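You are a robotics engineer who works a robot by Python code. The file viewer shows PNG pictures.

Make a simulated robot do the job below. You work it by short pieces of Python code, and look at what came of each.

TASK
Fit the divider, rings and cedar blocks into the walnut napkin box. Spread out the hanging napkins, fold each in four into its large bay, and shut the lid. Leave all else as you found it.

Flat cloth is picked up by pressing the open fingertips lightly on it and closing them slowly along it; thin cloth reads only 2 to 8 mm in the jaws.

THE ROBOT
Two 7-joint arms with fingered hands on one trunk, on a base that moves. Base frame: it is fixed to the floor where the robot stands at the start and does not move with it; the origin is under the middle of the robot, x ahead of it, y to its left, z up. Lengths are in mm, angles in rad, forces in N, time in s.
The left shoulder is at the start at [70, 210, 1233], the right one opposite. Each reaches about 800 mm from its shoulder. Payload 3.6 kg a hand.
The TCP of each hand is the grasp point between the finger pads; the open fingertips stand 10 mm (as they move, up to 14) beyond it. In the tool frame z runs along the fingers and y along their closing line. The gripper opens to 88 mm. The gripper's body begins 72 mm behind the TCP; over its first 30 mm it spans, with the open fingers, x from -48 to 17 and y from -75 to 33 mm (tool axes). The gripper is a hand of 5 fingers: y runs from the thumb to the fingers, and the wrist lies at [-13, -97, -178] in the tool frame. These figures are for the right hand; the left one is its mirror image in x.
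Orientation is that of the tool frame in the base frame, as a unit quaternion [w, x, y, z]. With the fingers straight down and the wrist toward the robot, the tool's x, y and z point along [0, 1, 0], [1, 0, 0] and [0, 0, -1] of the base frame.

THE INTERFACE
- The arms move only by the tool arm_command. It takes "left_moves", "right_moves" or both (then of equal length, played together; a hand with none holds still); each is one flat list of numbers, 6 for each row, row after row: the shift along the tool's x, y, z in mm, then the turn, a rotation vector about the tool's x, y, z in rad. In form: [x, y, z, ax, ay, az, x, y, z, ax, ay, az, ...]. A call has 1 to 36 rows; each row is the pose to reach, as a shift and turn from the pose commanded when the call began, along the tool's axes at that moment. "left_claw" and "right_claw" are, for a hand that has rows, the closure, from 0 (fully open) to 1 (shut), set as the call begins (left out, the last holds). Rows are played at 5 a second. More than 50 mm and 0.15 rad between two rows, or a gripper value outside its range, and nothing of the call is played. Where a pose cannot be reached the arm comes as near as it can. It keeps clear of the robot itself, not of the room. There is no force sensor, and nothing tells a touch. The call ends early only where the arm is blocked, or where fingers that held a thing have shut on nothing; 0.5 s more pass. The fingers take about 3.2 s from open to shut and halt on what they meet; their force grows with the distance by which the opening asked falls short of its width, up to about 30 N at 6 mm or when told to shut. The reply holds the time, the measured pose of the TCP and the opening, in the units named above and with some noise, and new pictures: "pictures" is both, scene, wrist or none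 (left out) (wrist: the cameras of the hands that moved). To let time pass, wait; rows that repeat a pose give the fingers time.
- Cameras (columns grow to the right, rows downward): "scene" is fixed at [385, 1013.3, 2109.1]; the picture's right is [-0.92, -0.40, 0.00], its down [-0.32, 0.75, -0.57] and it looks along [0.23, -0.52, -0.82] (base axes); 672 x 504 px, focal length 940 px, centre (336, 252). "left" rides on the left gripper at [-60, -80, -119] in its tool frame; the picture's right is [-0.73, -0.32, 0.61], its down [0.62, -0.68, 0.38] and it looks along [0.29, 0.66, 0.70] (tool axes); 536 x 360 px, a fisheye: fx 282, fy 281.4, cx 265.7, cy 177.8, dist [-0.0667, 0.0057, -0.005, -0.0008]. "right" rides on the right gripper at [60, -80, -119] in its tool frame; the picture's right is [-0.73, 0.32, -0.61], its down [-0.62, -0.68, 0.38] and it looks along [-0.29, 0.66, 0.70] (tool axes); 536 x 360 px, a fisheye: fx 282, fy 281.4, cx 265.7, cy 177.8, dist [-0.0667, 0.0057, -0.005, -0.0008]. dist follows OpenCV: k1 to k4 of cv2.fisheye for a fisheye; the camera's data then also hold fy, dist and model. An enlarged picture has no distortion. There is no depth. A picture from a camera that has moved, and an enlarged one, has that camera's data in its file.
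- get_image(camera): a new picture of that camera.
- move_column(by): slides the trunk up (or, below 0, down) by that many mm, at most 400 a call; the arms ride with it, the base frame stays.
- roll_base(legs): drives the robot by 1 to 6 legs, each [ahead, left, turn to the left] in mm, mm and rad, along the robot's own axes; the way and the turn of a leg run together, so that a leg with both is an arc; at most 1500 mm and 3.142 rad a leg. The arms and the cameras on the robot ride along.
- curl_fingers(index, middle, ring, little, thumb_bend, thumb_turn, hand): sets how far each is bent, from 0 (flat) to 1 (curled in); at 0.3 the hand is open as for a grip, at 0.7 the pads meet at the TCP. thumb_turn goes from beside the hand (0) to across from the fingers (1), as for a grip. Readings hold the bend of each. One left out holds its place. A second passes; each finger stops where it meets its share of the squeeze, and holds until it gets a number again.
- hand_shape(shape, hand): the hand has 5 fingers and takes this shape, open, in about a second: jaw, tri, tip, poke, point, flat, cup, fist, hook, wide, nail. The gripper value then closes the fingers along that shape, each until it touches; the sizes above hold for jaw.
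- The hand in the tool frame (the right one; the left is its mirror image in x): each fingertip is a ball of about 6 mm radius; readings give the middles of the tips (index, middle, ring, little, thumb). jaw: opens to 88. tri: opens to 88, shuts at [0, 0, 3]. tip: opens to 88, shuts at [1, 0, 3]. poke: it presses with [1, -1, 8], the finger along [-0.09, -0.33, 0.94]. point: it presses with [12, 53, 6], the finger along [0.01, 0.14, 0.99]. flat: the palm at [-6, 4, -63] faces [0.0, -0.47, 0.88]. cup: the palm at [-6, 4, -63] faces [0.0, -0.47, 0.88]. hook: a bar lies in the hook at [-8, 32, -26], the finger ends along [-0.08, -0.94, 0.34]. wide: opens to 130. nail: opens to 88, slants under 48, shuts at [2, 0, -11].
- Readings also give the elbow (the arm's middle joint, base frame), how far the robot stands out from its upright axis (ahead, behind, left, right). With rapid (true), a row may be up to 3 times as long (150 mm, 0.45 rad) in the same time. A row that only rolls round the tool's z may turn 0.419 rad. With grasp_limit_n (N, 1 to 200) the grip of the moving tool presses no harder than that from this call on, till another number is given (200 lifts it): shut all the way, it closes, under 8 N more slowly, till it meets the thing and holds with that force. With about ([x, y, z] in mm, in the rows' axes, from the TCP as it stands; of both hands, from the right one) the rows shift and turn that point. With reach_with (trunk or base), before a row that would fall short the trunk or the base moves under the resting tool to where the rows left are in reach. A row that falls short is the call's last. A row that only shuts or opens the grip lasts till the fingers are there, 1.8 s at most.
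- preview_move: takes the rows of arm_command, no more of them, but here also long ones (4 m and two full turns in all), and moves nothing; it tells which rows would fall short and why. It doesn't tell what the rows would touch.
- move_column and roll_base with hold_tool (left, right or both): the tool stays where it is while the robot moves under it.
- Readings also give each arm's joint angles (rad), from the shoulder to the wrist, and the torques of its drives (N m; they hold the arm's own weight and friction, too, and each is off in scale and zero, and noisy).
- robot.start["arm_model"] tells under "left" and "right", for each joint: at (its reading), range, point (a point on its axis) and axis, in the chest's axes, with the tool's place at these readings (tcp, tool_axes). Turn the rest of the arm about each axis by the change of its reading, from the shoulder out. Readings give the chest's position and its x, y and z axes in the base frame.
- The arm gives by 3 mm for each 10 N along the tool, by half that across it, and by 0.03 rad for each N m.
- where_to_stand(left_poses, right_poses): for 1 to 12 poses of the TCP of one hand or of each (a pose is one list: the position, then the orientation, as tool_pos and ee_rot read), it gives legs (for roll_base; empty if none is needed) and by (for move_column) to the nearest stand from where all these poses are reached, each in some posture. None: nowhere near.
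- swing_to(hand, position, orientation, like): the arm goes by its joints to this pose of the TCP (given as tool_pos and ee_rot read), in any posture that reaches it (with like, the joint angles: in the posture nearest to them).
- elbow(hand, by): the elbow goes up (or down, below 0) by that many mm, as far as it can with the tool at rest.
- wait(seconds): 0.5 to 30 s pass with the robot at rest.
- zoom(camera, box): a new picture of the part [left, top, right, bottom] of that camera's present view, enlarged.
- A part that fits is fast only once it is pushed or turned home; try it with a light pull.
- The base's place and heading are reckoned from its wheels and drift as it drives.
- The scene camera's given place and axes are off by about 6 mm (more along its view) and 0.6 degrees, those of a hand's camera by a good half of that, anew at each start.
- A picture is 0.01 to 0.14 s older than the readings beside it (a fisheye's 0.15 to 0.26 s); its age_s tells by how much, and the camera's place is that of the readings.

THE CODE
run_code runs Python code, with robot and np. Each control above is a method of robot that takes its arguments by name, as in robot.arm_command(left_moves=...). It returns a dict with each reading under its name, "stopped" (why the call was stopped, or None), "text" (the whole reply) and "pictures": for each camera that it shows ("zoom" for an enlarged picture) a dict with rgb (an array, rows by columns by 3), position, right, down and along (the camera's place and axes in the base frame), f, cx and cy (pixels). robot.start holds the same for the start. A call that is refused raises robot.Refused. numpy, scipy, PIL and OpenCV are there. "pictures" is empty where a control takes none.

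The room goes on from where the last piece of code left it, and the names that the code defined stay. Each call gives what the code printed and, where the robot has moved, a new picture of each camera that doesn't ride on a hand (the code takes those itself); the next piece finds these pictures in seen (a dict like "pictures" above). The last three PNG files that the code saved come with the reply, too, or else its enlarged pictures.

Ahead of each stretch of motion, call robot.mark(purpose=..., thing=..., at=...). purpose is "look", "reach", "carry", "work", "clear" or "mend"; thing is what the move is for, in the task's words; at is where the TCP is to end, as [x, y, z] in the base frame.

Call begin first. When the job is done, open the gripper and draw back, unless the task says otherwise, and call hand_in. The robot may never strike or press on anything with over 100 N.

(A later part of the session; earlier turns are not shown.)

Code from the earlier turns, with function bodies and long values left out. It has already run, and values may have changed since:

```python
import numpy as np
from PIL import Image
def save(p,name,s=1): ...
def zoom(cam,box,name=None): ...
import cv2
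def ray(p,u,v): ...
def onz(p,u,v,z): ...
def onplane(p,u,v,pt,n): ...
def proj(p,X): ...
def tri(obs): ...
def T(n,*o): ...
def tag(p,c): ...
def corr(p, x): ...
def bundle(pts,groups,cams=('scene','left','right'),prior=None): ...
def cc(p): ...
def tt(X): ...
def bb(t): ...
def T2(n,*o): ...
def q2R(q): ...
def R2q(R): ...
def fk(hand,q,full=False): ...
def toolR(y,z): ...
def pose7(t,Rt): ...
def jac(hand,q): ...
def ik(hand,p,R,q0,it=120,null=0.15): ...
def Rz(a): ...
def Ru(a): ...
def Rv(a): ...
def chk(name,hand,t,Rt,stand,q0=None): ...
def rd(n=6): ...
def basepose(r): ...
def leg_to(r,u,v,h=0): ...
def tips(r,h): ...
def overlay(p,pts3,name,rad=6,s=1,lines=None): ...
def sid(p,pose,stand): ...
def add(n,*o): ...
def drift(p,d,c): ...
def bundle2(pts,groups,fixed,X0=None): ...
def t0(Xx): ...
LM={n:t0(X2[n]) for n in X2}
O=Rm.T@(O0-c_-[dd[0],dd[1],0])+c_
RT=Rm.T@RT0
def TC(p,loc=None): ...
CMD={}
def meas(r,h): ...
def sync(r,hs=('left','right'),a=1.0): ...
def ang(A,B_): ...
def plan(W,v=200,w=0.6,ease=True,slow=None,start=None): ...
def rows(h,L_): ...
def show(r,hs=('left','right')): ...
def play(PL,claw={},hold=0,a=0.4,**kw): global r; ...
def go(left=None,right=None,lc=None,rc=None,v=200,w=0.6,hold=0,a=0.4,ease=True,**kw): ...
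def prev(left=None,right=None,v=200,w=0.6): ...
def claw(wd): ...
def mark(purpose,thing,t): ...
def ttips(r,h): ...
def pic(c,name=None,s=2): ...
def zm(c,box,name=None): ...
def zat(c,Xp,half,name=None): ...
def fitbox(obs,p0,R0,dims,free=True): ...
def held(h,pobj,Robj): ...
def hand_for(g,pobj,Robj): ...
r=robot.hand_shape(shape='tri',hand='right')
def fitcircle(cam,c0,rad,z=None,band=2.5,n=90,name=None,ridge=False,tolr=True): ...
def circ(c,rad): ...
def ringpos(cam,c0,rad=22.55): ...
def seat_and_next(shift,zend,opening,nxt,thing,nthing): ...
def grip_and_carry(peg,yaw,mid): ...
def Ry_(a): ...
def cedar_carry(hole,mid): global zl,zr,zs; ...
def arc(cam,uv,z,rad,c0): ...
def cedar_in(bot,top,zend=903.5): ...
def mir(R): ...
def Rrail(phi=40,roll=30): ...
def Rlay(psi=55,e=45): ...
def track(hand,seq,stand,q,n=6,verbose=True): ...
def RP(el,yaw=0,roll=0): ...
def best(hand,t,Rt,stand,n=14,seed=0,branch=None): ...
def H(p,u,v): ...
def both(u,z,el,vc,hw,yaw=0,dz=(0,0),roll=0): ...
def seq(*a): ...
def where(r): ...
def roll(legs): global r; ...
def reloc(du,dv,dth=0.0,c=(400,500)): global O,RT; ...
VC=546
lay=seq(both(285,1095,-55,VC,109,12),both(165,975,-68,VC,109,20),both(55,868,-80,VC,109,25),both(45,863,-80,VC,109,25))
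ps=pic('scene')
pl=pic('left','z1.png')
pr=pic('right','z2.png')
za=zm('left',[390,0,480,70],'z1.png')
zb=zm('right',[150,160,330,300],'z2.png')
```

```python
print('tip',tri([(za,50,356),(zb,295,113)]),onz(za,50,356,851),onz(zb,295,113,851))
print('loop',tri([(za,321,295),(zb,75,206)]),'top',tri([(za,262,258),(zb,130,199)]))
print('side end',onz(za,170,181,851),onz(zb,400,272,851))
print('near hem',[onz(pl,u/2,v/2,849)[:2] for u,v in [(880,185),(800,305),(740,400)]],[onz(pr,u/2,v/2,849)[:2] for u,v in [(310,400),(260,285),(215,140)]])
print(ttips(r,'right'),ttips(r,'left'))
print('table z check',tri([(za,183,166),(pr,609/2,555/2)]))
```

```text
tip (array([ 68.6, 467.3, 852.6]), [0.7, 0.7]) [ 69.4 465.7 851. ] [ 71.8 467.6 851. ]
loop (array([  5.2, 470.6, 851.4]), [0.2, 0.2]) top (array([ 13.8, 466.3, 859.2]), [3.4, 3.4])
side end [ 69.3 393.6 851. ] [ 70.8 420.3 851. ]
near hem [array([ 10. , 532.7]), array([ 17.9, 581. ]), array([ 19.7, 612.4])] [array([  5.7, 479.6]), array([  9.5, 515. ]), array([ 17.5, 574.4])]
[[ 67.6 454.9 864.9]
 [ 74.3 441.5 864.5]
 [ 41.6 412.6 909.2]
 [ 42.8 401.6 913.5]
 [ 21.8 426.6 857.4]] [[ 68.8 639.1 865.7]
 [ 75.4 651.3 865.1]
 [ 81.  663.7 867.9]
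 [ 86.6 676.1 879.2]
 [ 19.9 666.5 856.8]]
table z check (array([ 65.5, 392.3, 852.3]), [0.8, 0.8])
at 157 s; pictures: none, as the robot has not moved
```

```python
Rs=RP(-98,44); off=Rs@np.array([-1,28,4.])
def fp(u,v,z): return (np.array([u,v,z])-off,Rs)
pL,RL=CMD['left']
W=dict(right=[fp(80,479,868),fp(74,472,857),fp(38,435,857),fp(0,396,857),fp(-4,392,885)],
       left=[(pL+[-14,3,2],RL),(pL+[-22,4,6],RL),(pL+[-25,5,25],RL),(pL+[-15,3,45],RL),(None,None)])
prev(**W)
mark('mend','blue napkin',fp(0,396,857)[0])
go(**W,v=[60,40,55,55,70],w=0.5)
pl=pic('left','z1.png'); pr=pic('right','z2.png')
```

```text
11 rows: every row is in reach
left fingertips at the last pose, as now bent (base frame): [[239.0, 712.0, 909.0], [242.0, 726.0, 908.0], [245.0, 740.0, 911.0], [248.0, 752.0, 922.0], [185.0, 729.0, 899.0]]
right fingertips at the last pose, as now bent (base frame): [[228.0, 461.0, 885.0], [241.0, 453.0, 885.0], [237.0, 423.0, 940.0], [245.0, 417.0, 945.0], [204.0, 413.0, 895.0]]
t 161.7 stopped: None chest z 1234.0
  left [ 31.  658.1 907.3] off [ 0.7  0.1 -0.7] [ 0.1 -0.1  0. ] w 44.4 q [0.1, 0.88, -0.8, 2.5, 0.12, -1.16, 0.77]
  right [-24.3 373.4 892.5] off [-0.  -0.5 -0.4] [ 0.   0.1 -0.1] w 44.2 q [0.3, 1.22, -0.94, 2.51, 0.66, -1.06, 0.48]
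at 162 s; pictures: scene, z1.png, z2.png
```

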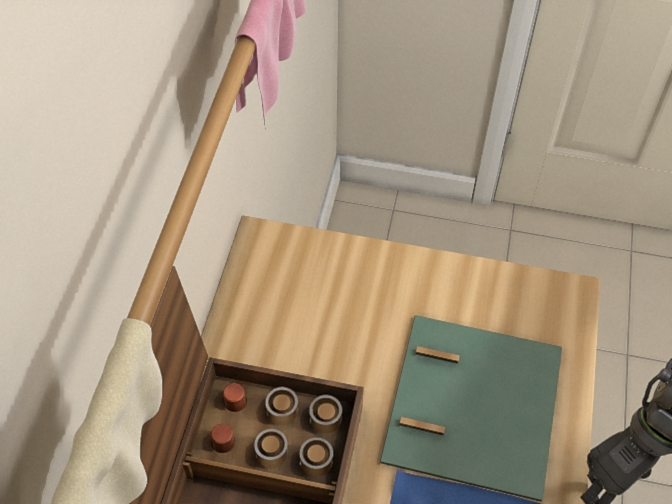

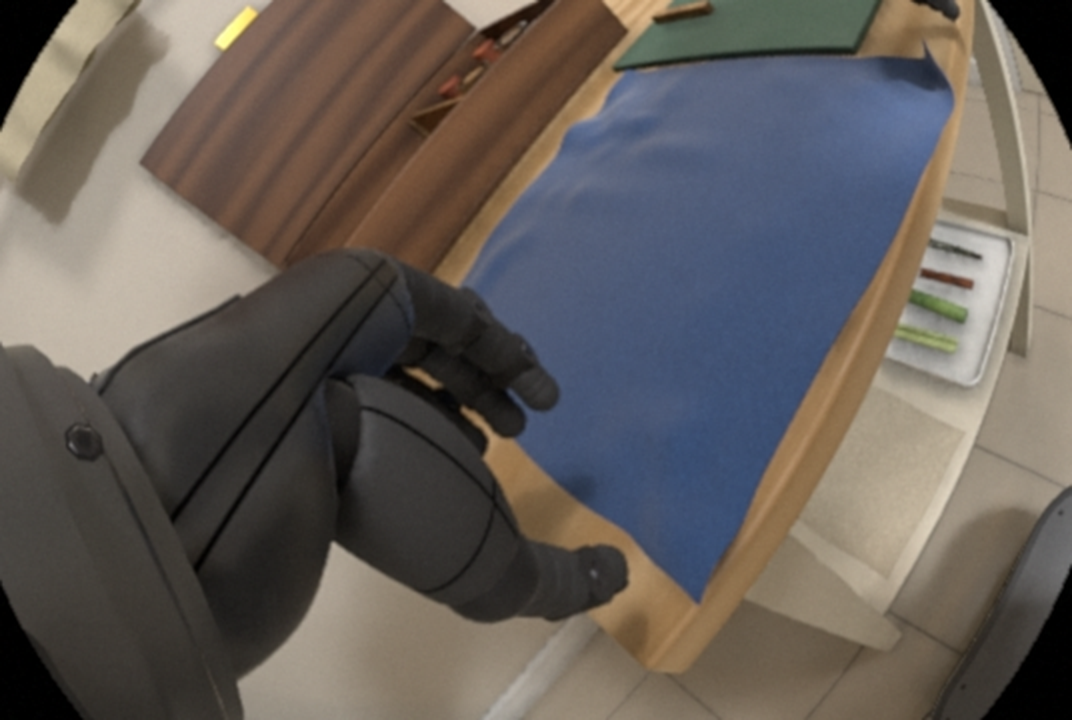

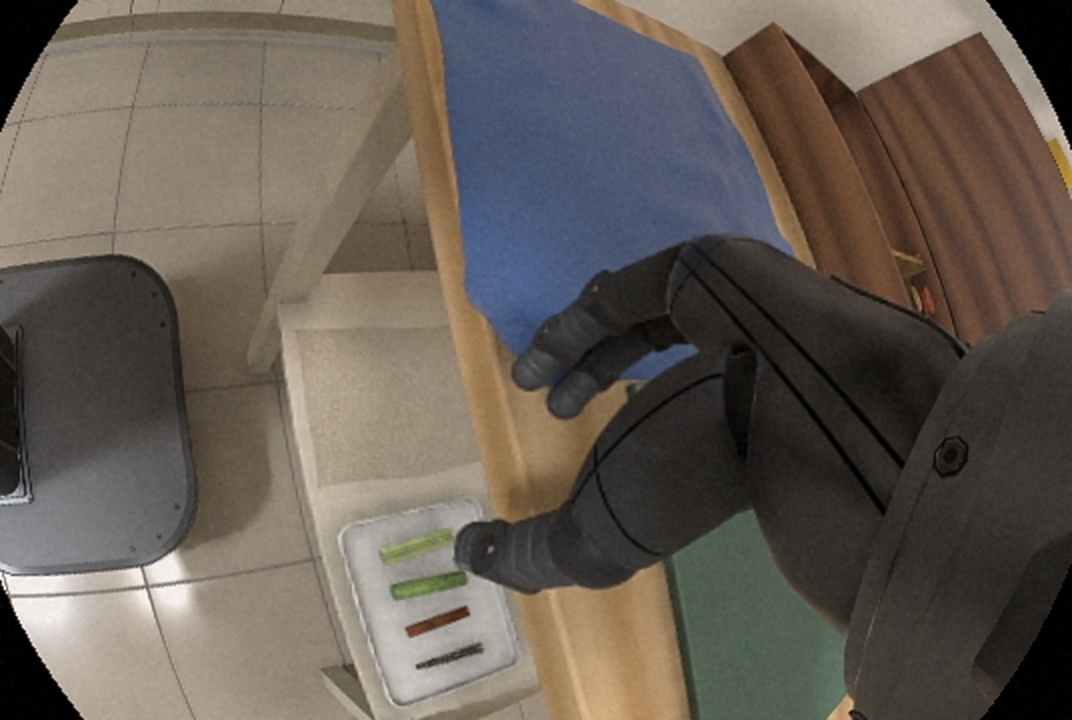

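```python
za=zm('left',[420,0,495,75],'z1.png'); zb=zm('right',[210,120,330,240],'z2.png'); zq=zm('scene',[380,440,620,504],'z3.png')
```

```text
at 162 s; pictures: z1.png, z2.png, z3.png
```

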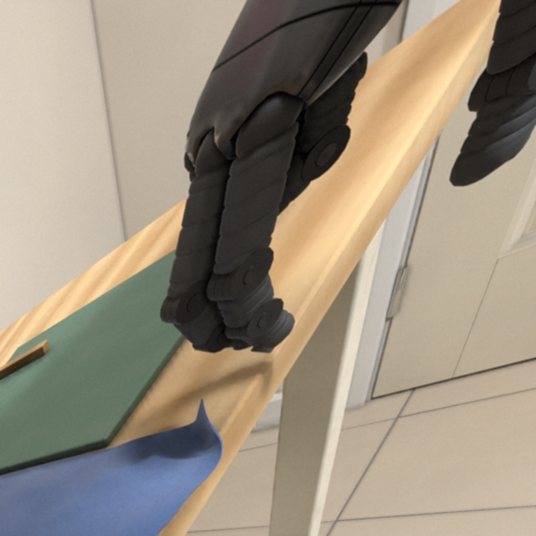

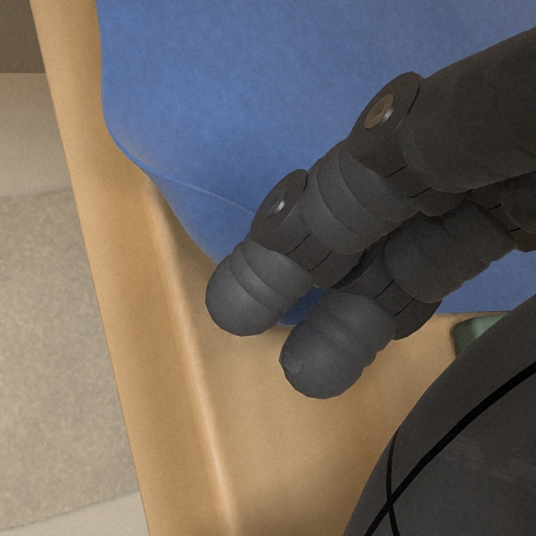

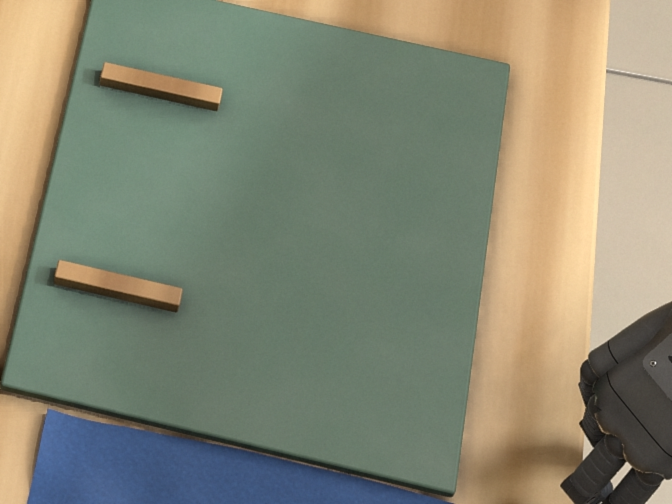

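```python
r=robot.wait(seconds=1.0)
pl=pic('left'); pr=pic('right')
za=zm('left',[420,0,495,75],'z1.png')
def topview(cams,name,z=849,ur=(-40,360),vr=(340,740),s=2,marks=[]):
    us=np.arange(ur[1],ur[0],-1/s); vs=np.arange(vr[1],vr[0],-1/s); Ug,Vg=np.meshgrid(us,vs,indexing='ij'); Pm=np.stack([Ug,Vg,np.full_like(Ug,z)],-1).reshape(-1,3); ims=[]
    for c in cams:
        uv=(proj(c,Pm)-0.5).reshape(*Ug.shape,2).astype(np.float32)
        if c.get('model')!='fisheye':
            uv[((Pm-c['position'])@c['along']<=0).reshape(Ug.shape)]=-10
        im=cv2.remap(np.asarray(c['rgb']).astype(np.uint8),uv[...,0],uv[...,1],cv2.INTER_CUBIC).copy()
        for u in range(int(np.ceil(ur[0]/50))*50,ur[1],50):
            y=int((ur[1]-u)*s); cv2.putText(im,str(u),(2,y+4),0,0.4,(255,255,0),1)
            for v in range(int(np.ceil(vr[0]/50))*50,vr[1],50):
                x=int((vr[1]-v)*s); cv2.drawMarker(im,(x,y),(255,255,0),cv2.MARKER_CROSS,5,1)
        for v in range(int(np.ceil(vr[0]/50))*50,vr[1],50): cv2.putText(im,str(v),(int((vr[1]-v)*s)-12,12),0,0.4,(255,255,0),1)
        for m in marks: cv2.circle(im,(int((vr[1]-m[1])*s),int((ur[1]-m[0])*s)),3,(255,0,0),1)
        ims.append(im)
    Image.fromarray(np.hstack(ims)).save(name)
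topview([pl,pr],'z2.png',s=1.5)
```

```text
at 163 s; pictures: scene, z1.png, z2.png
```

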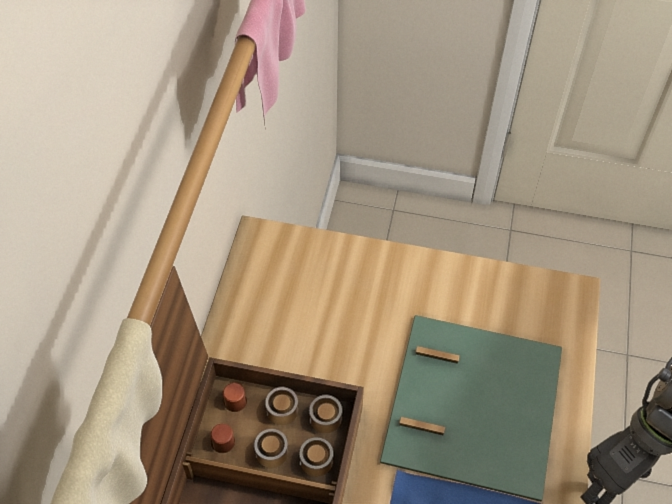

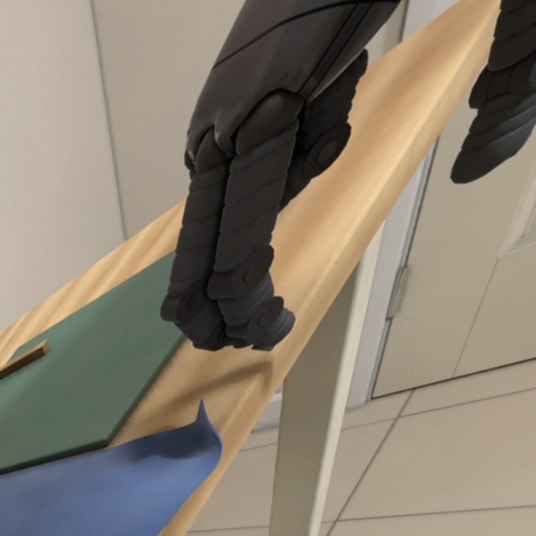

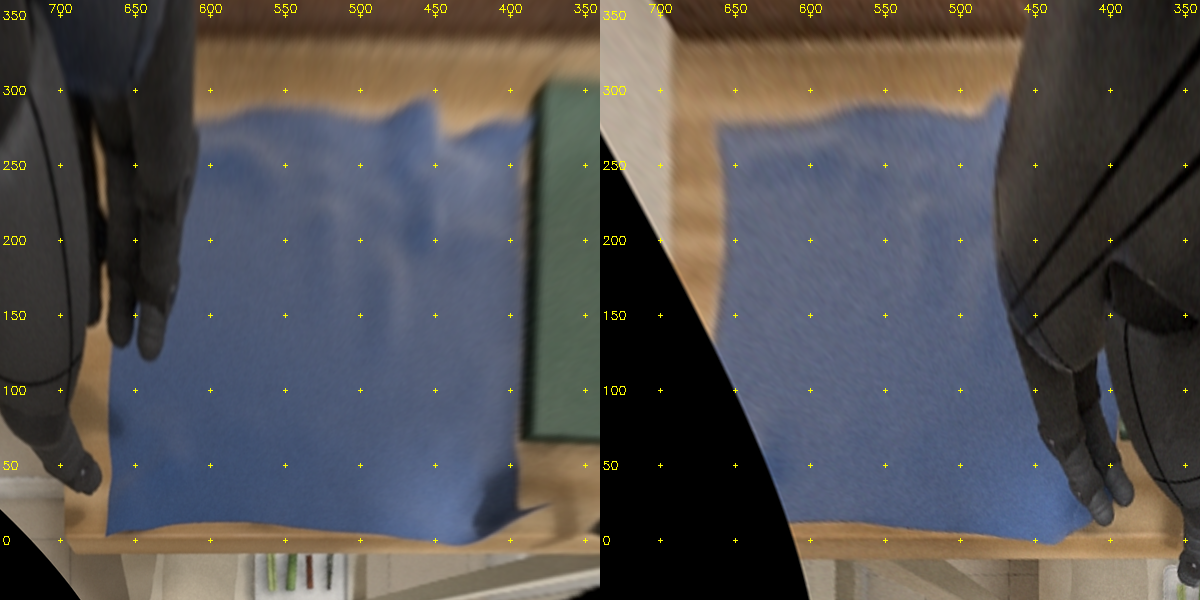

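```python
mark('reach','blue napkin',[19,414,858])
r=robot.hand_shape(shape='jaw',hand='right')
RL=mir(RP(-90,25)); RR=RP(-90,38)
W=dict(left=[([26,649,880],RL),([23.4,648,866],RL),([23.4,648,856],RL)],right=[([12,408,896],RR),([19,414,878],RR),([19,414,857.5],RR)])
prev(**W)
go(**W,lc=claw(22),rc=claw(34),v=[28,25,25],w=0.3,a=0)
print(r['left_fingertips'],r['right_fingertips'],r['left_joint torques'])
za=zat('left',[23,648,852],70,'z1.png'); zb=zat('right',[19,414,855],70,'z2.png'); zc=zm('left',[420,0,495,75],'z3.png')
```

```text
5 rows: every row is in reach
left fingertips at the last pose, as now bent (base frame): [[234.0, 701.0, 853.0], [237.0, 715.0, 852.0], [240.0, 728.0, 855.0], [245.0, 741.0, 866.0], [180.0, 719.0, 853.0]]
right fingertips at the last pose, as now bent (base frame): [[280.0, 524.0, 856.0], [292.0, 516.0, 854.0], [298.0, 502.0, 856.0], [308.0, 493.0, 872.0], [221.0, 445.0, 857.0]]
t 168.1 stopped: None chest z 1234.2
  left [ 23.3 648.  858.8] off [-0.1  0.   2.8] [0.1 0.1 0. ] w 23.3 q [0.15, 0.77, -0.88, 2.35, 0.19, -1.26, 0.71]
  right [ 19.1 413.9 859. ] off [ 0.1 -0.1  1.5] [ 0.1 -0.2  0.3] w 33.9 q [0.25, 1.01, -0.96, 2.35, 0.42, -0.99, 0.56]
[[-5.3, 16.6, 3.2], [9.2, 16.4, 3.5], [22.8, 17.3, 0.2], [36.4, 18.7, -10.2], [-0.1, -16.9, 1.2]] [[4.3, 21.7, 2.7], [-10.5, 23.1, 3.1], [-23.5, 23.7, 0.2], [-36.0, 25.7, -10.4], [-0.8, -23.2, 2.5]] [5.0, 2.31, 2.07, 1.55, 0.24, -0.06, 0.0]
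at 168 s; pictures: scene, z1.png, z2.png, z3.png
```

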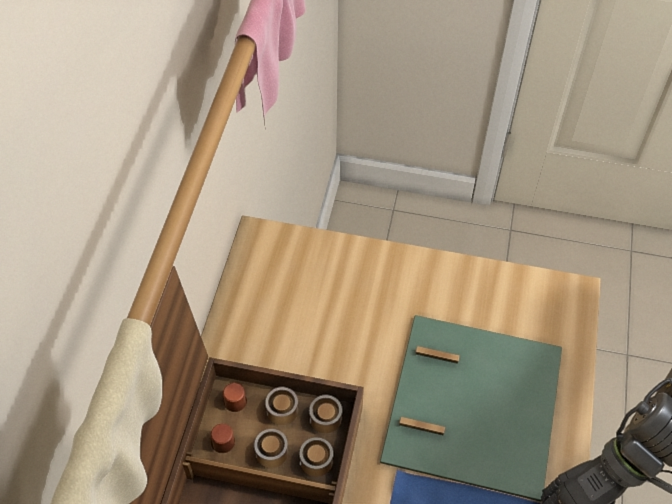

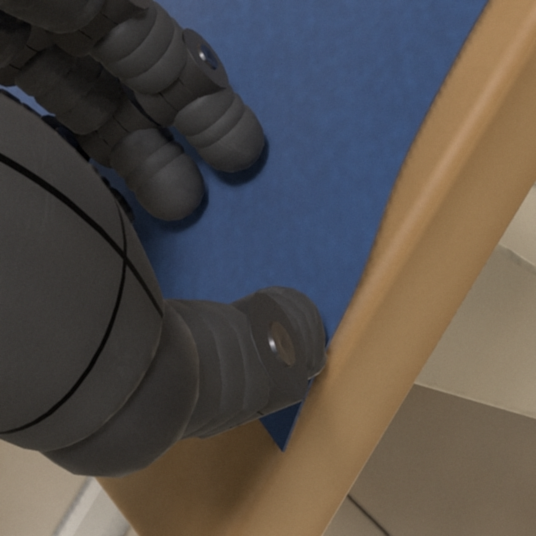

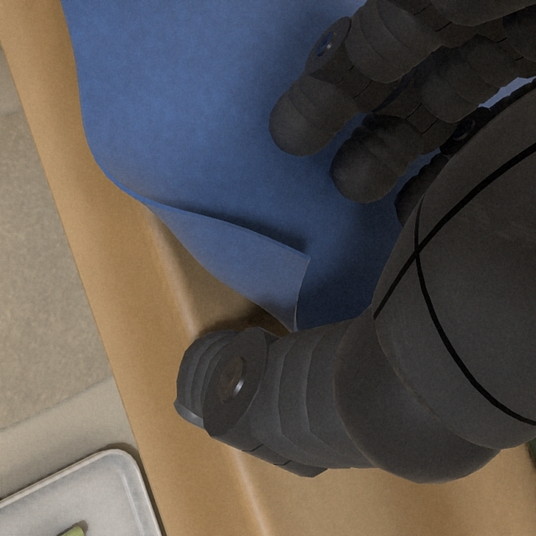

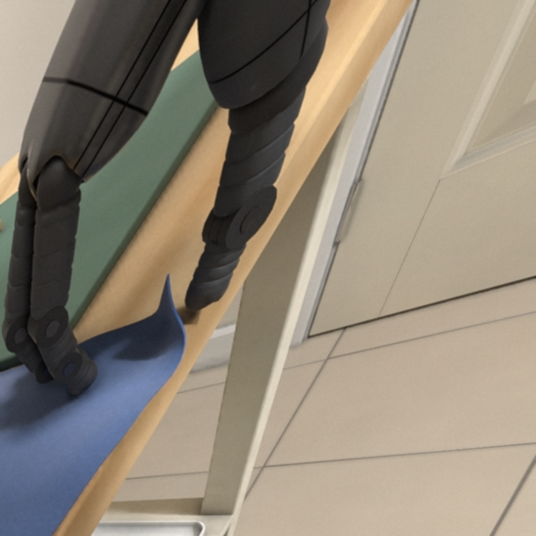

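```python
go(left=[(CMD['left'][0]+[0,0,1.2],None)],right=[(None,None)],lc=1.0,rc=1.0,grasp_limit_n=7,a=0,hold=8)
print(r['left_fingertips'],r['right_fingertips'])
za=zat('left',[23,648,852],70,'z1.png'); zb=zat('right',[19,414,855],70,'z2.png')
```

```text
t 170.5 stopped: None chest z 1234.1
  left [ 23.2 648.4 859. ] off [-0.2  0.4  1.8] [0. 0. 0.] w 0.0 q [0.15, 0.77, -0.88, 2.36, 0.19, -1.26, 0.71]
  right [ 19.  414.2 860.3] off [0.  0.2 2.8] [-0.1 -0.1  0.2] w 0.0 q [0.26, 1.01, -0.95, 2.35, 0.42, -1.0, 0.56]
[[-5.9, 3.1, 4.7], [8.0, -2.1, 2.9], [22.9, -0.5, 0.1], [35.6, -0.2, -9.4], [0.4, -2.0, 2.2]] [[5.6, 4.0, 3.4], [-10.2, 0.6, 3.8], [-22.8, -2.3, 0.9], [-36.0, 0.5, -10.3], [0.4, -7.7, 4.1]]
at 171 s; pictures: scene, z1.png, z2.png
```

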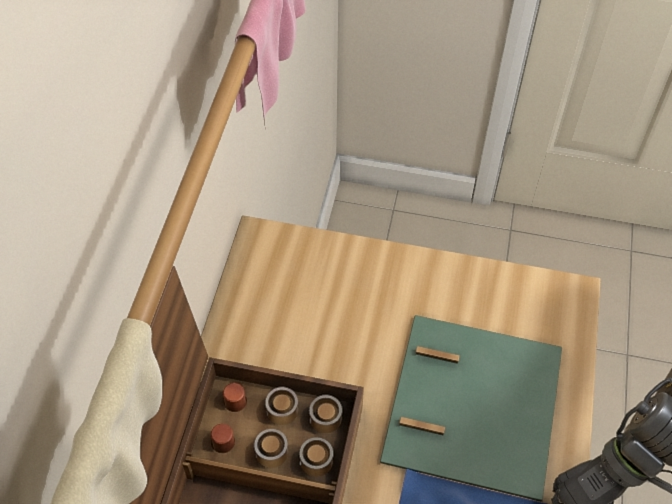

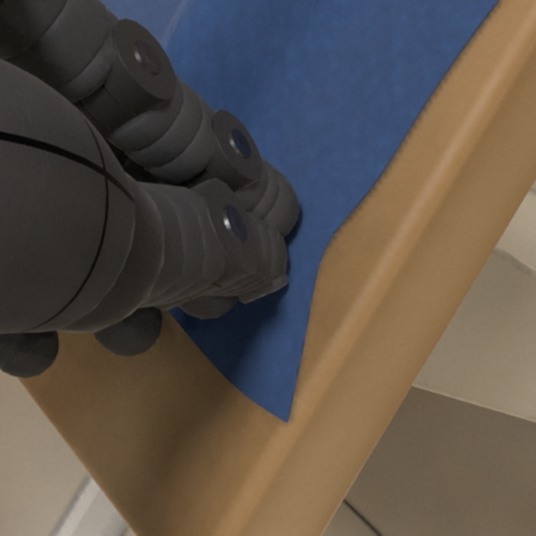

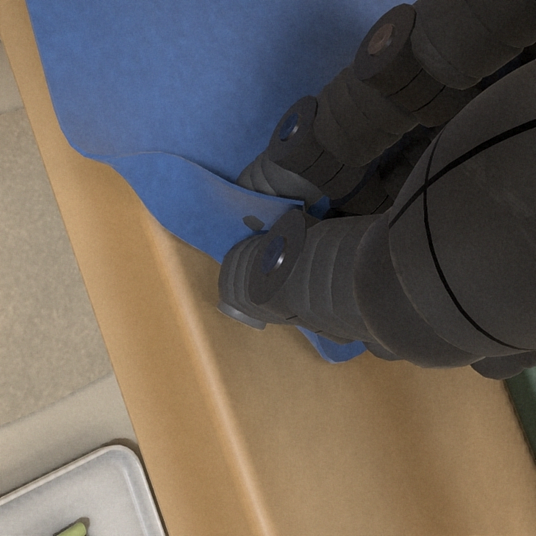

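```python
mark('work','blue napkin',[30,414,878])
go(left=[(CMD['left'][0]+[10,0,20],None)],right=[(CMD['right'][0]+[10,0,20],None)],v=40,a=0)
print(r['left_fingertips'],r['right_fingertips'])
za=zat('left',[28,648,865],80,'z1.png'); zb=zat('right',[24,414,865],80,'z2.png')
```

```text
t 172.6 stopped: None chest z 1234.0
  left [ 33.9 647.8 876.8] off [ 0.5 -0.2 -0.4] [0. 0. 0.] w 0.0 q [0.2, 0.76, -0.85, 2.38, 0.25, -1.32, 0.69]
  right [ 29.2 413.5 877.7] off [ 0.2 -0.5  0.2] [ 0.1 -0.1  0.2] w 0.0 q [0.3, 1.01, -0.93, 2.37, 0.49, -1.04, 0.55]
[[-6.0, 5.2, 3.7], [9.4, 0.0, 2.1], [22.2, 2.4, 0.3], [37.1, 4.4, -9.8], [0.5, -1.4, 1.2]] [[4.9, 4.7, 4.0], [-8.6, 1.1, 4.5], [-22.8, -2.3, 0.9], [-36.0, 0.5, -10.3], [1.1, -9.0, 3.3]]
at 173 s; pictures: scene, z1.png, z2.png
```

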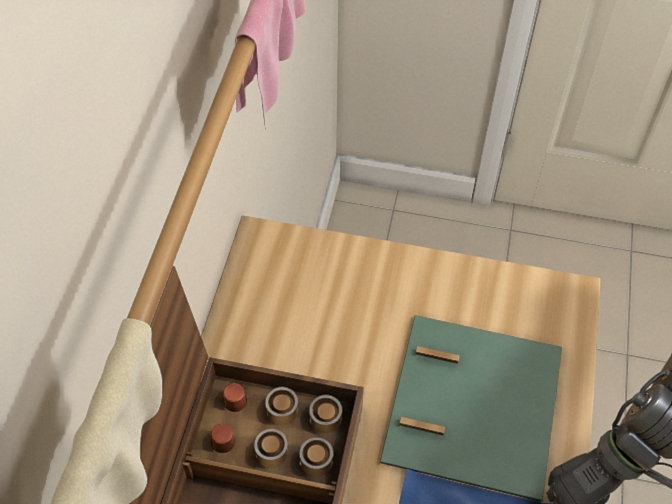

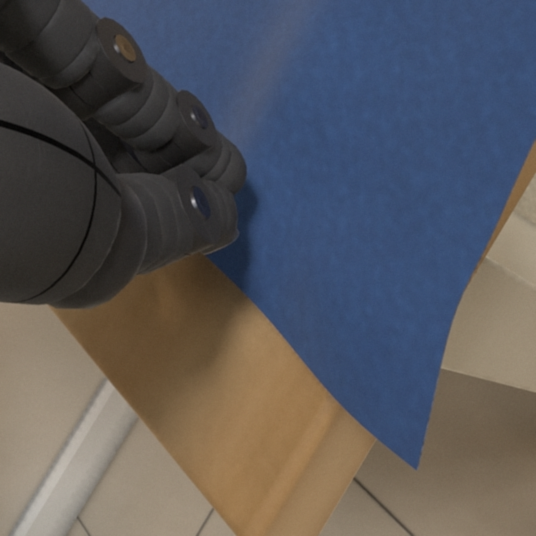

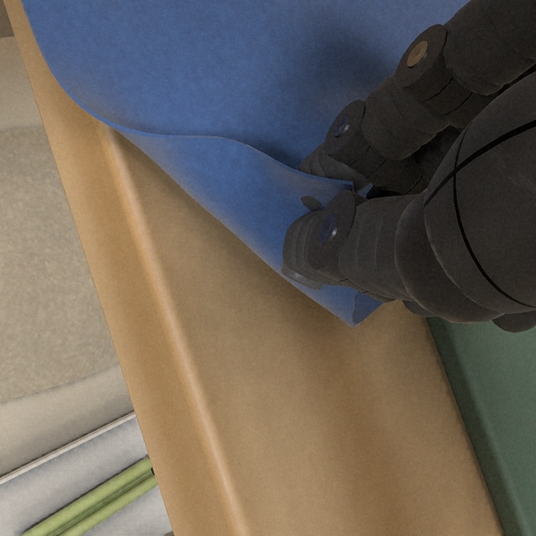

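```python
pl=pic('left','z1.png'); pr=pic('right'); topview([pl,pr],'z2.png',s=1.5)
zc=zm('right',[70,0,170,70],'z3.png')
print(onz(za,417,469,846),onz(za,417,469,840))
```

```text
[-13.8 665.3 846. ] [-12.1 666.8 840. ]
at 176 s; pictures: z1.png, z2.png, z3.png
```

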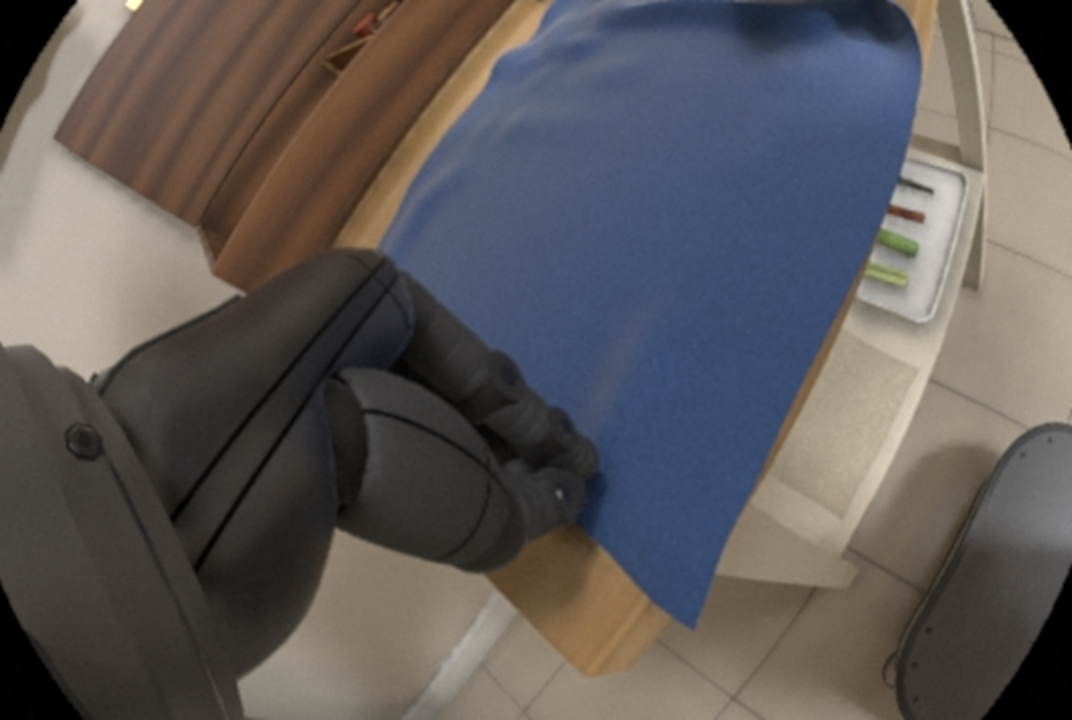

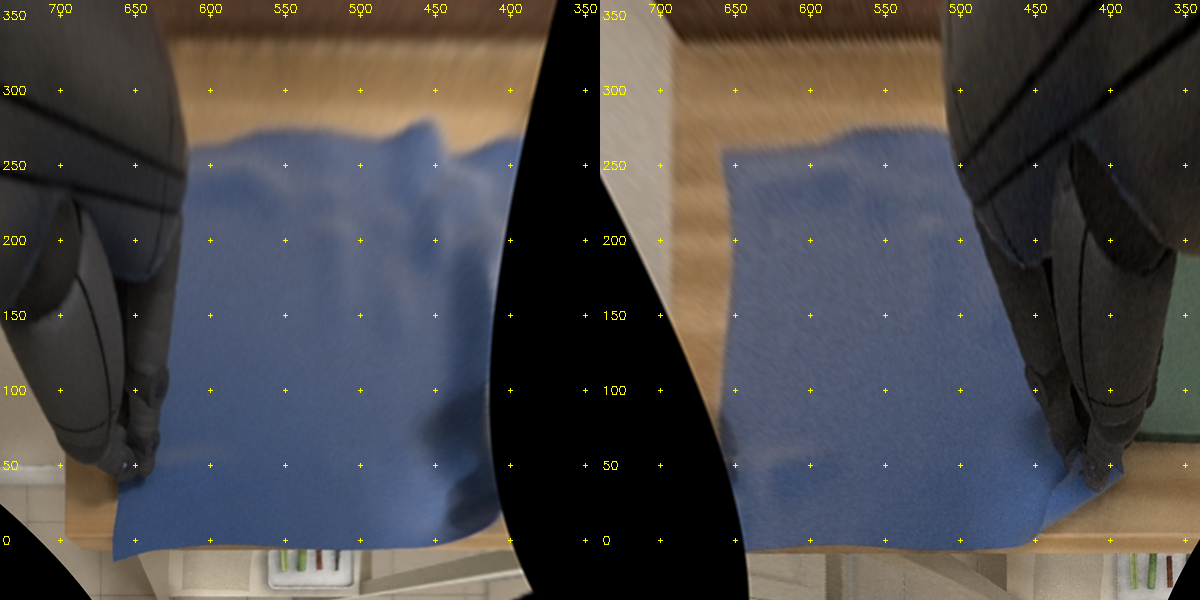

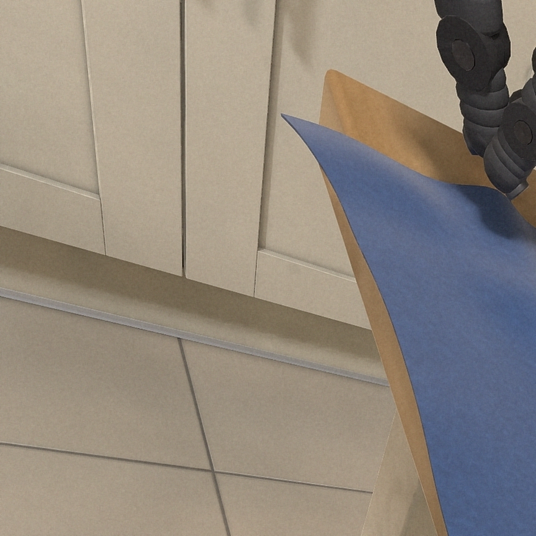

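```python
def fing(hand,pt,el,yaw,yf):
    "TCP pose that puts the middle of index and middle tips at pt"
    R_=RP(el,yaw); R_=mir(R_) if hand=='left' else R_
    return (np.array(pt,float)-R_@np.array([2 if hand=='left' else -2,yf,3.]),R_)
W=[fing('left',[22,648,895],-68,18,26),fing('left',[23,648,868],-46,12,26),fing('left',[23,648,854.5],-45,12,26)]
W2=[fing('left',[5,649,854.5],-28,12,26)]
prev(left=W+W2)
for p_,R_ in W+W2: print(p_, 'thumb',p_+R_@[0,-26,2])
mark('reach','blue napkin',W2[-1][0])
go(left=W,lc=claw(40),v=[60,60,25],w=0.45,a=0)
print(ttips(r,'left'))
zc=zm('right',[70,0,170,70],'z3.png'); za=zat('left',[5,650,848],80,'z1.png')
```

```text
12 rows: every row is in reach
left fingertips at the last pose, as now bent (base frame): [[178.0, 701.0, 832.0], [177.0, 716.0, 832.0], [176.0, 730.0, 835.0], [168.0, 743.0, 841.0], [174.0, 708.0, 829.0]]
[ -2.6 653.9 888. ] thumb [-24.8 661.1 876.4]
[  2.3 650.4 852.1] thumb [-14.7 654.  832.6]
[  2.5 650.3 838.2] thumb [-14.1 653.8 818.4]
[ -9.9 650.1 833. ] thumb [-20.2 652.3 809.1]
t 179.1 stopped: None chest z 1233.5
  left [  2.3 650.4 838.7] off [-0.3  0.1  0.5] [-0.1  0.  -0. ] w 39.6 q [-0.45, 0.65, -0.78, 2.1, -1.55, -0.73, 1.78]
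[[ 22.5 640.2 855.1]
 [ 24.4 655.4 855.1]
 [ 26.1 669.5 858. ]
 [ 21.7 682.1 866. ]
 [-14.5 654.2 818. ]]
at 179 s; pictures: scene, z3.png, z1.png
```

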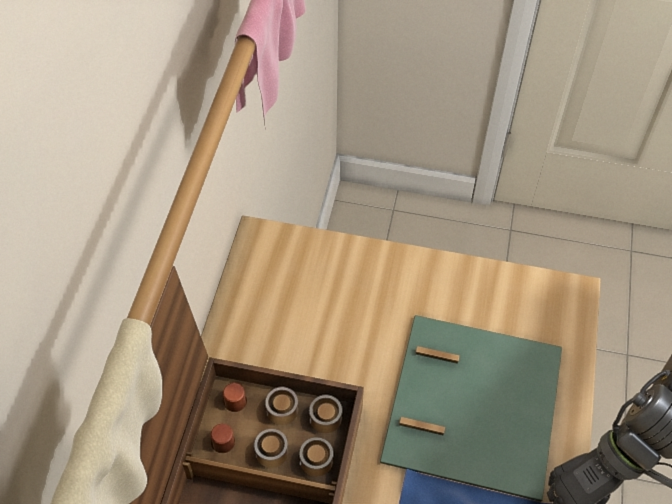

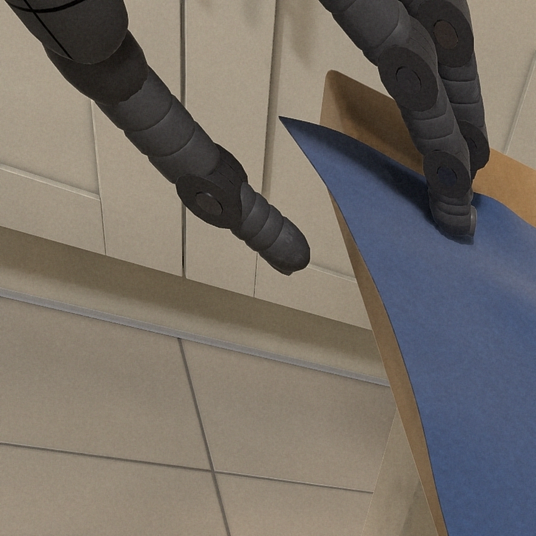

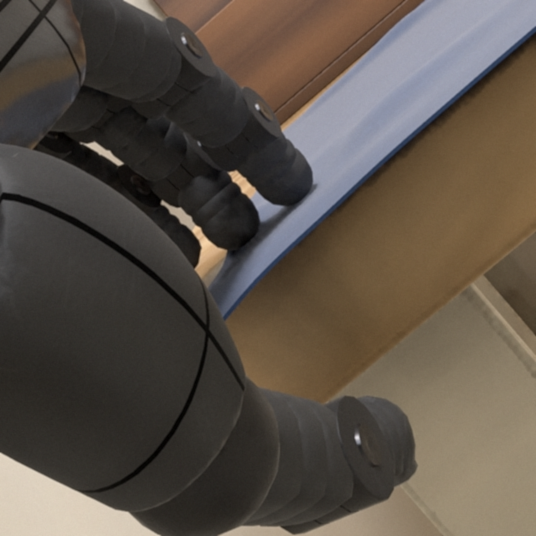

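```python
go(left=[fing('left',[21,648,853.5],-43,12,26),fing('left',[4,648,853.5],-28,12,26)],v=[20,25],w=0.3,a=0)
print(ttips(r,'left'))
zc=zm('right',[70,0,170,70],'z3.png'); za=zat('left',[0,650,845],80,'z1.png')
```

```text
t 181.3 stopped: None chest z 1233.5
  left [-10.5 649.2 833.4] off [0.4 0.1 1.4] [-0.1 -0.1 -0.2] w 38.5 q [-0.36, 0.64, -0.93, 1.84, -2.06, -1.02, 2.24]
[[  3.8 640.7 854.4]
 [  6.8 654.9 854.5]
 [  6.9 669.6 857.5]
 [  0.5 682.7 863.1]
 [-20.6 651.7 808.5]]
at 181 s; pictures: scene, z3.png, z1.png
```

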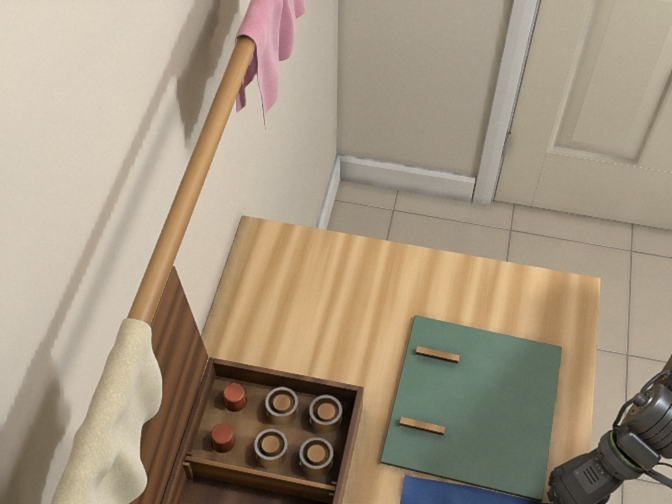

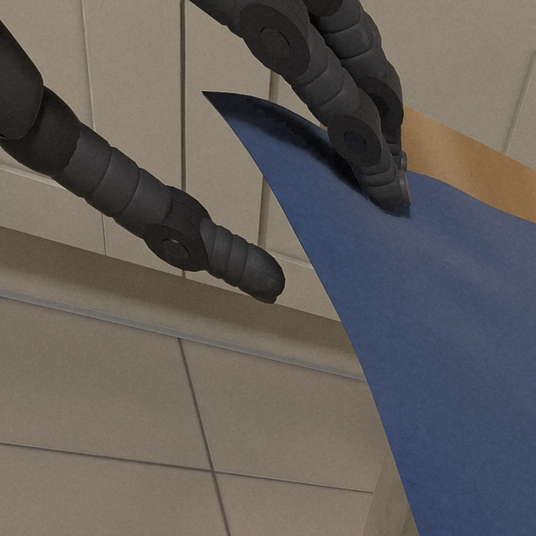

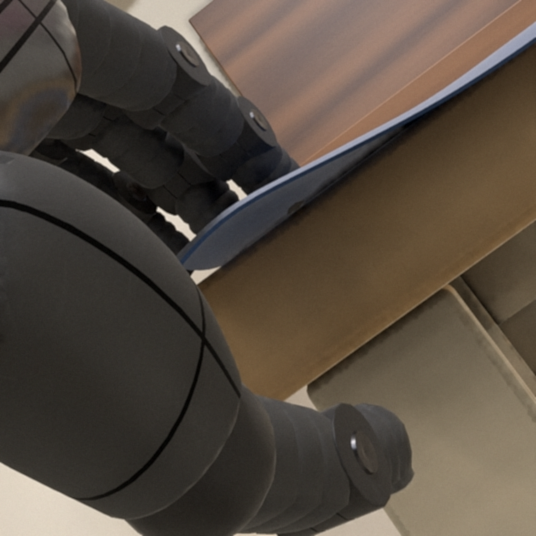

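```python
R_=CMD['left'][1]
go(left=[([-12,649,855],R_)],lc=1.0,v=40,a=0,hold=5,grasp_limit_n=10)
print(r['left_fingertips'])
zc=zm('right',[70,0,170,70],'z3.png'); za=zat('left',[-10,650,855],80,'z1.png'); pl=pic('left'); pr=pic('right'); topview([pl,pr],'z2.png',s=1.5,ur=(-60,340))
ps=zm('scene',[370,440,490,504])
```

```text
t 184.2 stopped: None chest z 1233.5
  left [-11.8 649.  854.3] off [ 0.2 -0.  -0.7] [-0.1  0.1 -0.4] w 0.0 q [-0.39, 0.67, -0.92, 1.94, -2.02, -0.99, 2.18]
[[-6.1, 9.7, 4.2], [8.4, 8.7, 3.2], [23.1, 9.0, -0.8], [36.2, 0.1, -9.9], [0.9, -1.9, 3.0]]
at 185 s; pictures: scene, z3.png, z1.png, z2.png
```

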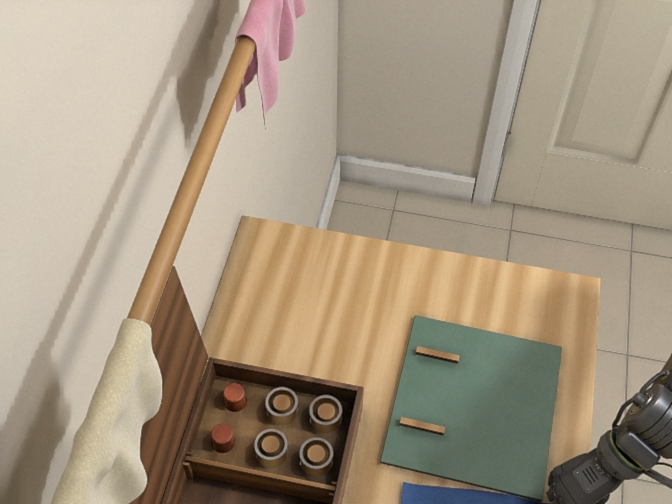

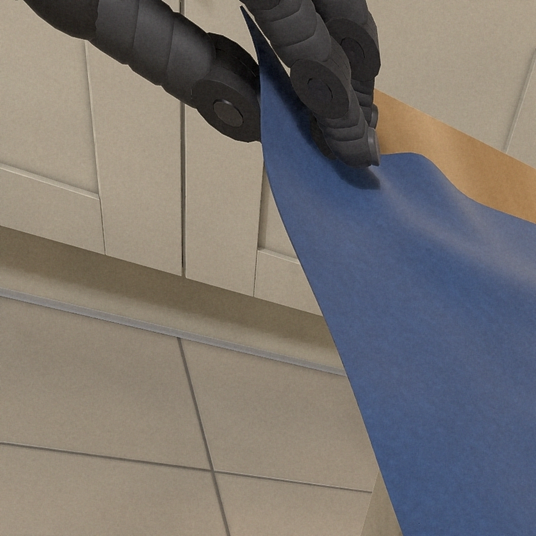

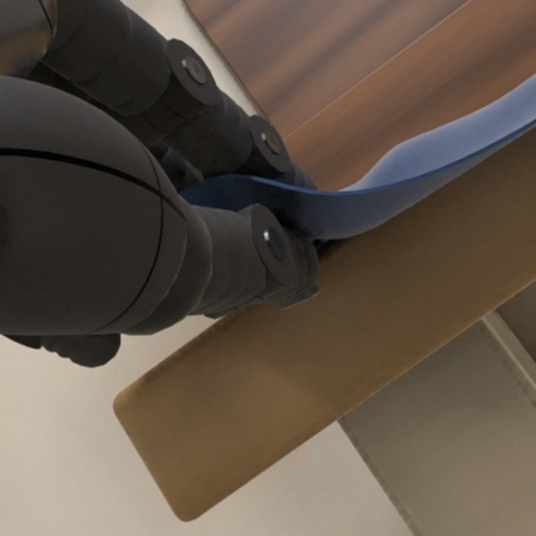

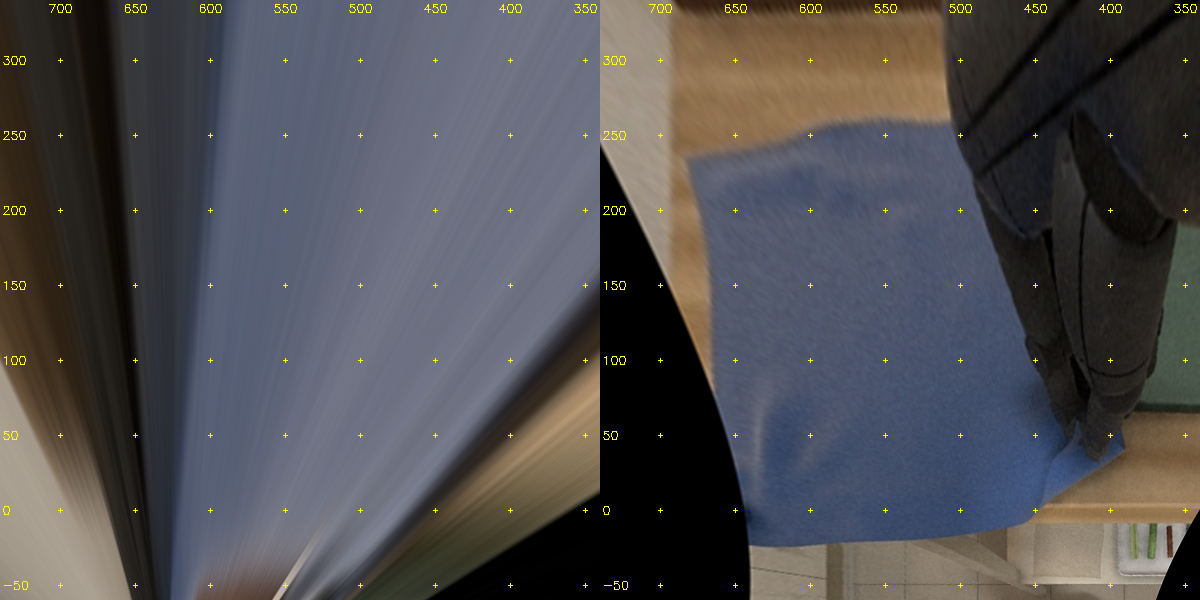

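```python
ps=pic('scene'); print(onz(ps,403,483,849))
def Lp(u,v,z,el,yaw=0): return ([u,v,z],mir(RP(el,yaw)))
def Rp(u,v,z,el,yaw=0): return ([u,v,z],RP(el,yaw))
W=dict(left=[Lp(4,650,885,-45,12),Lp(48,653,922,-68,10),Lp(105,658,936,-82,8),Lp(165,663,912,-90,4),Lp(203,666,876,-93,0)],
       right=[Rp(36,414,892,-88,34),Rp(72,416,922,-85,26),Rp(128,419,936,-86,16),Rp(188,421,912,-90,6),Rp(230,423,876,-93,-2)])
prev(**W)
```

```text
[254.5 407.3 849. ]
14 rows: left hand would fall short: row 9, 10, 11, 12, 13, 14 (row 9: joint 6 at its end (1 is at the shoulder); short by 7.0 mm and 0.035 rad; another posture of the arm reaches the last pose; with reach_with the robot looks for a place from which the rows are in reach)
left fingertips at the last pose, as now bent (base frame): [[387.0, 764.0, 870.0], [381.0, 778.0, 870.0], [377.0, 790.0, 874.0], [373.0, 803.0, 886.0], [376.0, 768.0, 873.0]]
right fingertips at the last pose, as now bent (base frame): [[461.0, 542.0, 872.0], [459.0, 527.0, 871.0], [459.0, 514.0, 875.0], [464.0, 501.0, 886.0], [450.0, 536.0, 873.0]]
at 185 s; pictures: scene
```

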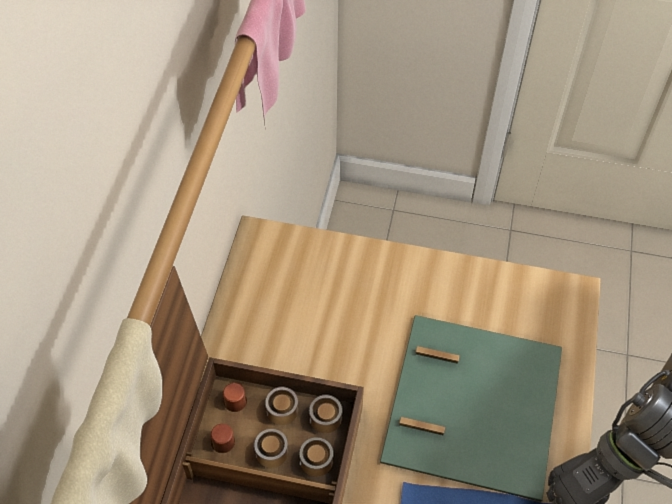

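```python
def pv(W,v=200,w=0.6):
    PL=plan(W,v,w); n=len(PL[list(PL)[0]]); sel=np.unique(np.linspace(0,n-1,min(n,36)).round().astype(int))
    g=robot.preview_move(**{h+'_moves':rows(h,[PL[h][i] for i in sel]) for h in PL}); t=g['text'].split('\n'); return n,[x[:170] for x in t if 'fingertips' not in x]
for els,yaws in [((-45,-62,-75,-85,-90),(12,14,14,14,12)),((-45,-62,-72,-80,-88),(12,14,12,8,4)),((-45,-62,-72,-78,-84),(12,12,10,6,2))]:
    W['left']=[Lp(*p,e,y) for p,e,y in zip([(4,650,885),(48,653,922),(105,658,936),(165,663,912),(203,666,876)],els,yaws)]
    print(els,yaws,pv(W,v=110,w=0.5))
```

```text
(-45, -62, -75, -85, -90) (12, 14, 14, 14, 12) (17, ['every row is in reach'])
(-45, -62, -72, -80, -88) (12, 14, 12, 8, 4) (17, ['every row is in reach'])
(-45, -62, -72, -78, -84) (12, 12, 10, 6, 2) (17, ['every row is in reach'])
at 185 s; pictures: scene
```

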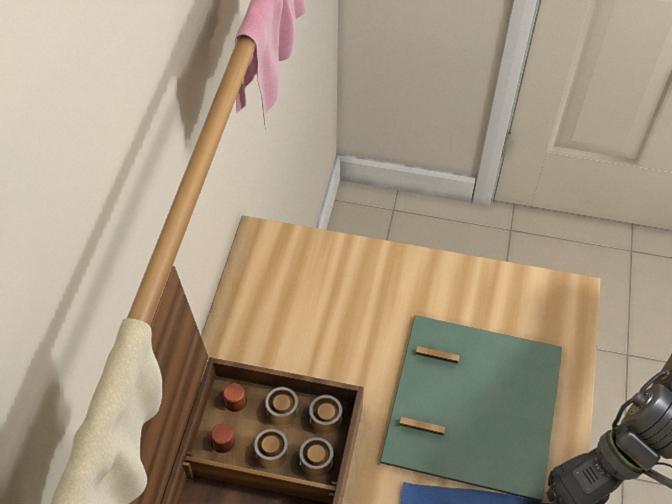

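```python
W['left']=[Lp(*p,e,y) for p,e,y in zip([(4,650,885),(48,653,922),(105,658,936),(165,663,912),(203,666,876)],(-45,-62,-72,-80,-88),(12,14,12,8,4))]
mark('work','blue napkin',[230,423,876])
go(**W,v=110,w=0.5)
print(r['left_fingertips'],r['right_fingertips'])
pl=pic('left','z1.png'); pr=pic('right','z2.png'); topview([pl,pr],'z3.png',s=1.5)
```

```text
t 188.6 stopped: None chest z 1232.8
  left [203.2 665.8 875.2] off [ 0.2 -0.2 -0.8] [ 0.2  0.3 -0.2] w 0.0 q [0.44, 0.45, -0.69, 1.86, 0.21, -1.35, 0.69]
  right [230.  423.1 876.2] off [-0.   0.1  0.2] [0.  0.2 0.3] w 0.0 q [0.85, 0.6, -1.16, 1.7, 0.48, -1.3, 1.06]
[[-7.2, 6.8, 4.8], [9.0, 3.1, 4.4], [22.9, -2.1, 0.6], [36.2, 0.1, -9.9], [0.1, -1.1, 3.4]] [[4.5, 4.3, 4.5], [-10.4, 0.3, 3.9], [-22.8, -2.3, 0.9], [-36.0, 0.5, -10.3], [0.4, -6.1, 2.5]]
at 189 s; pictures: scene, z1.png, z2.png, z3.png
```

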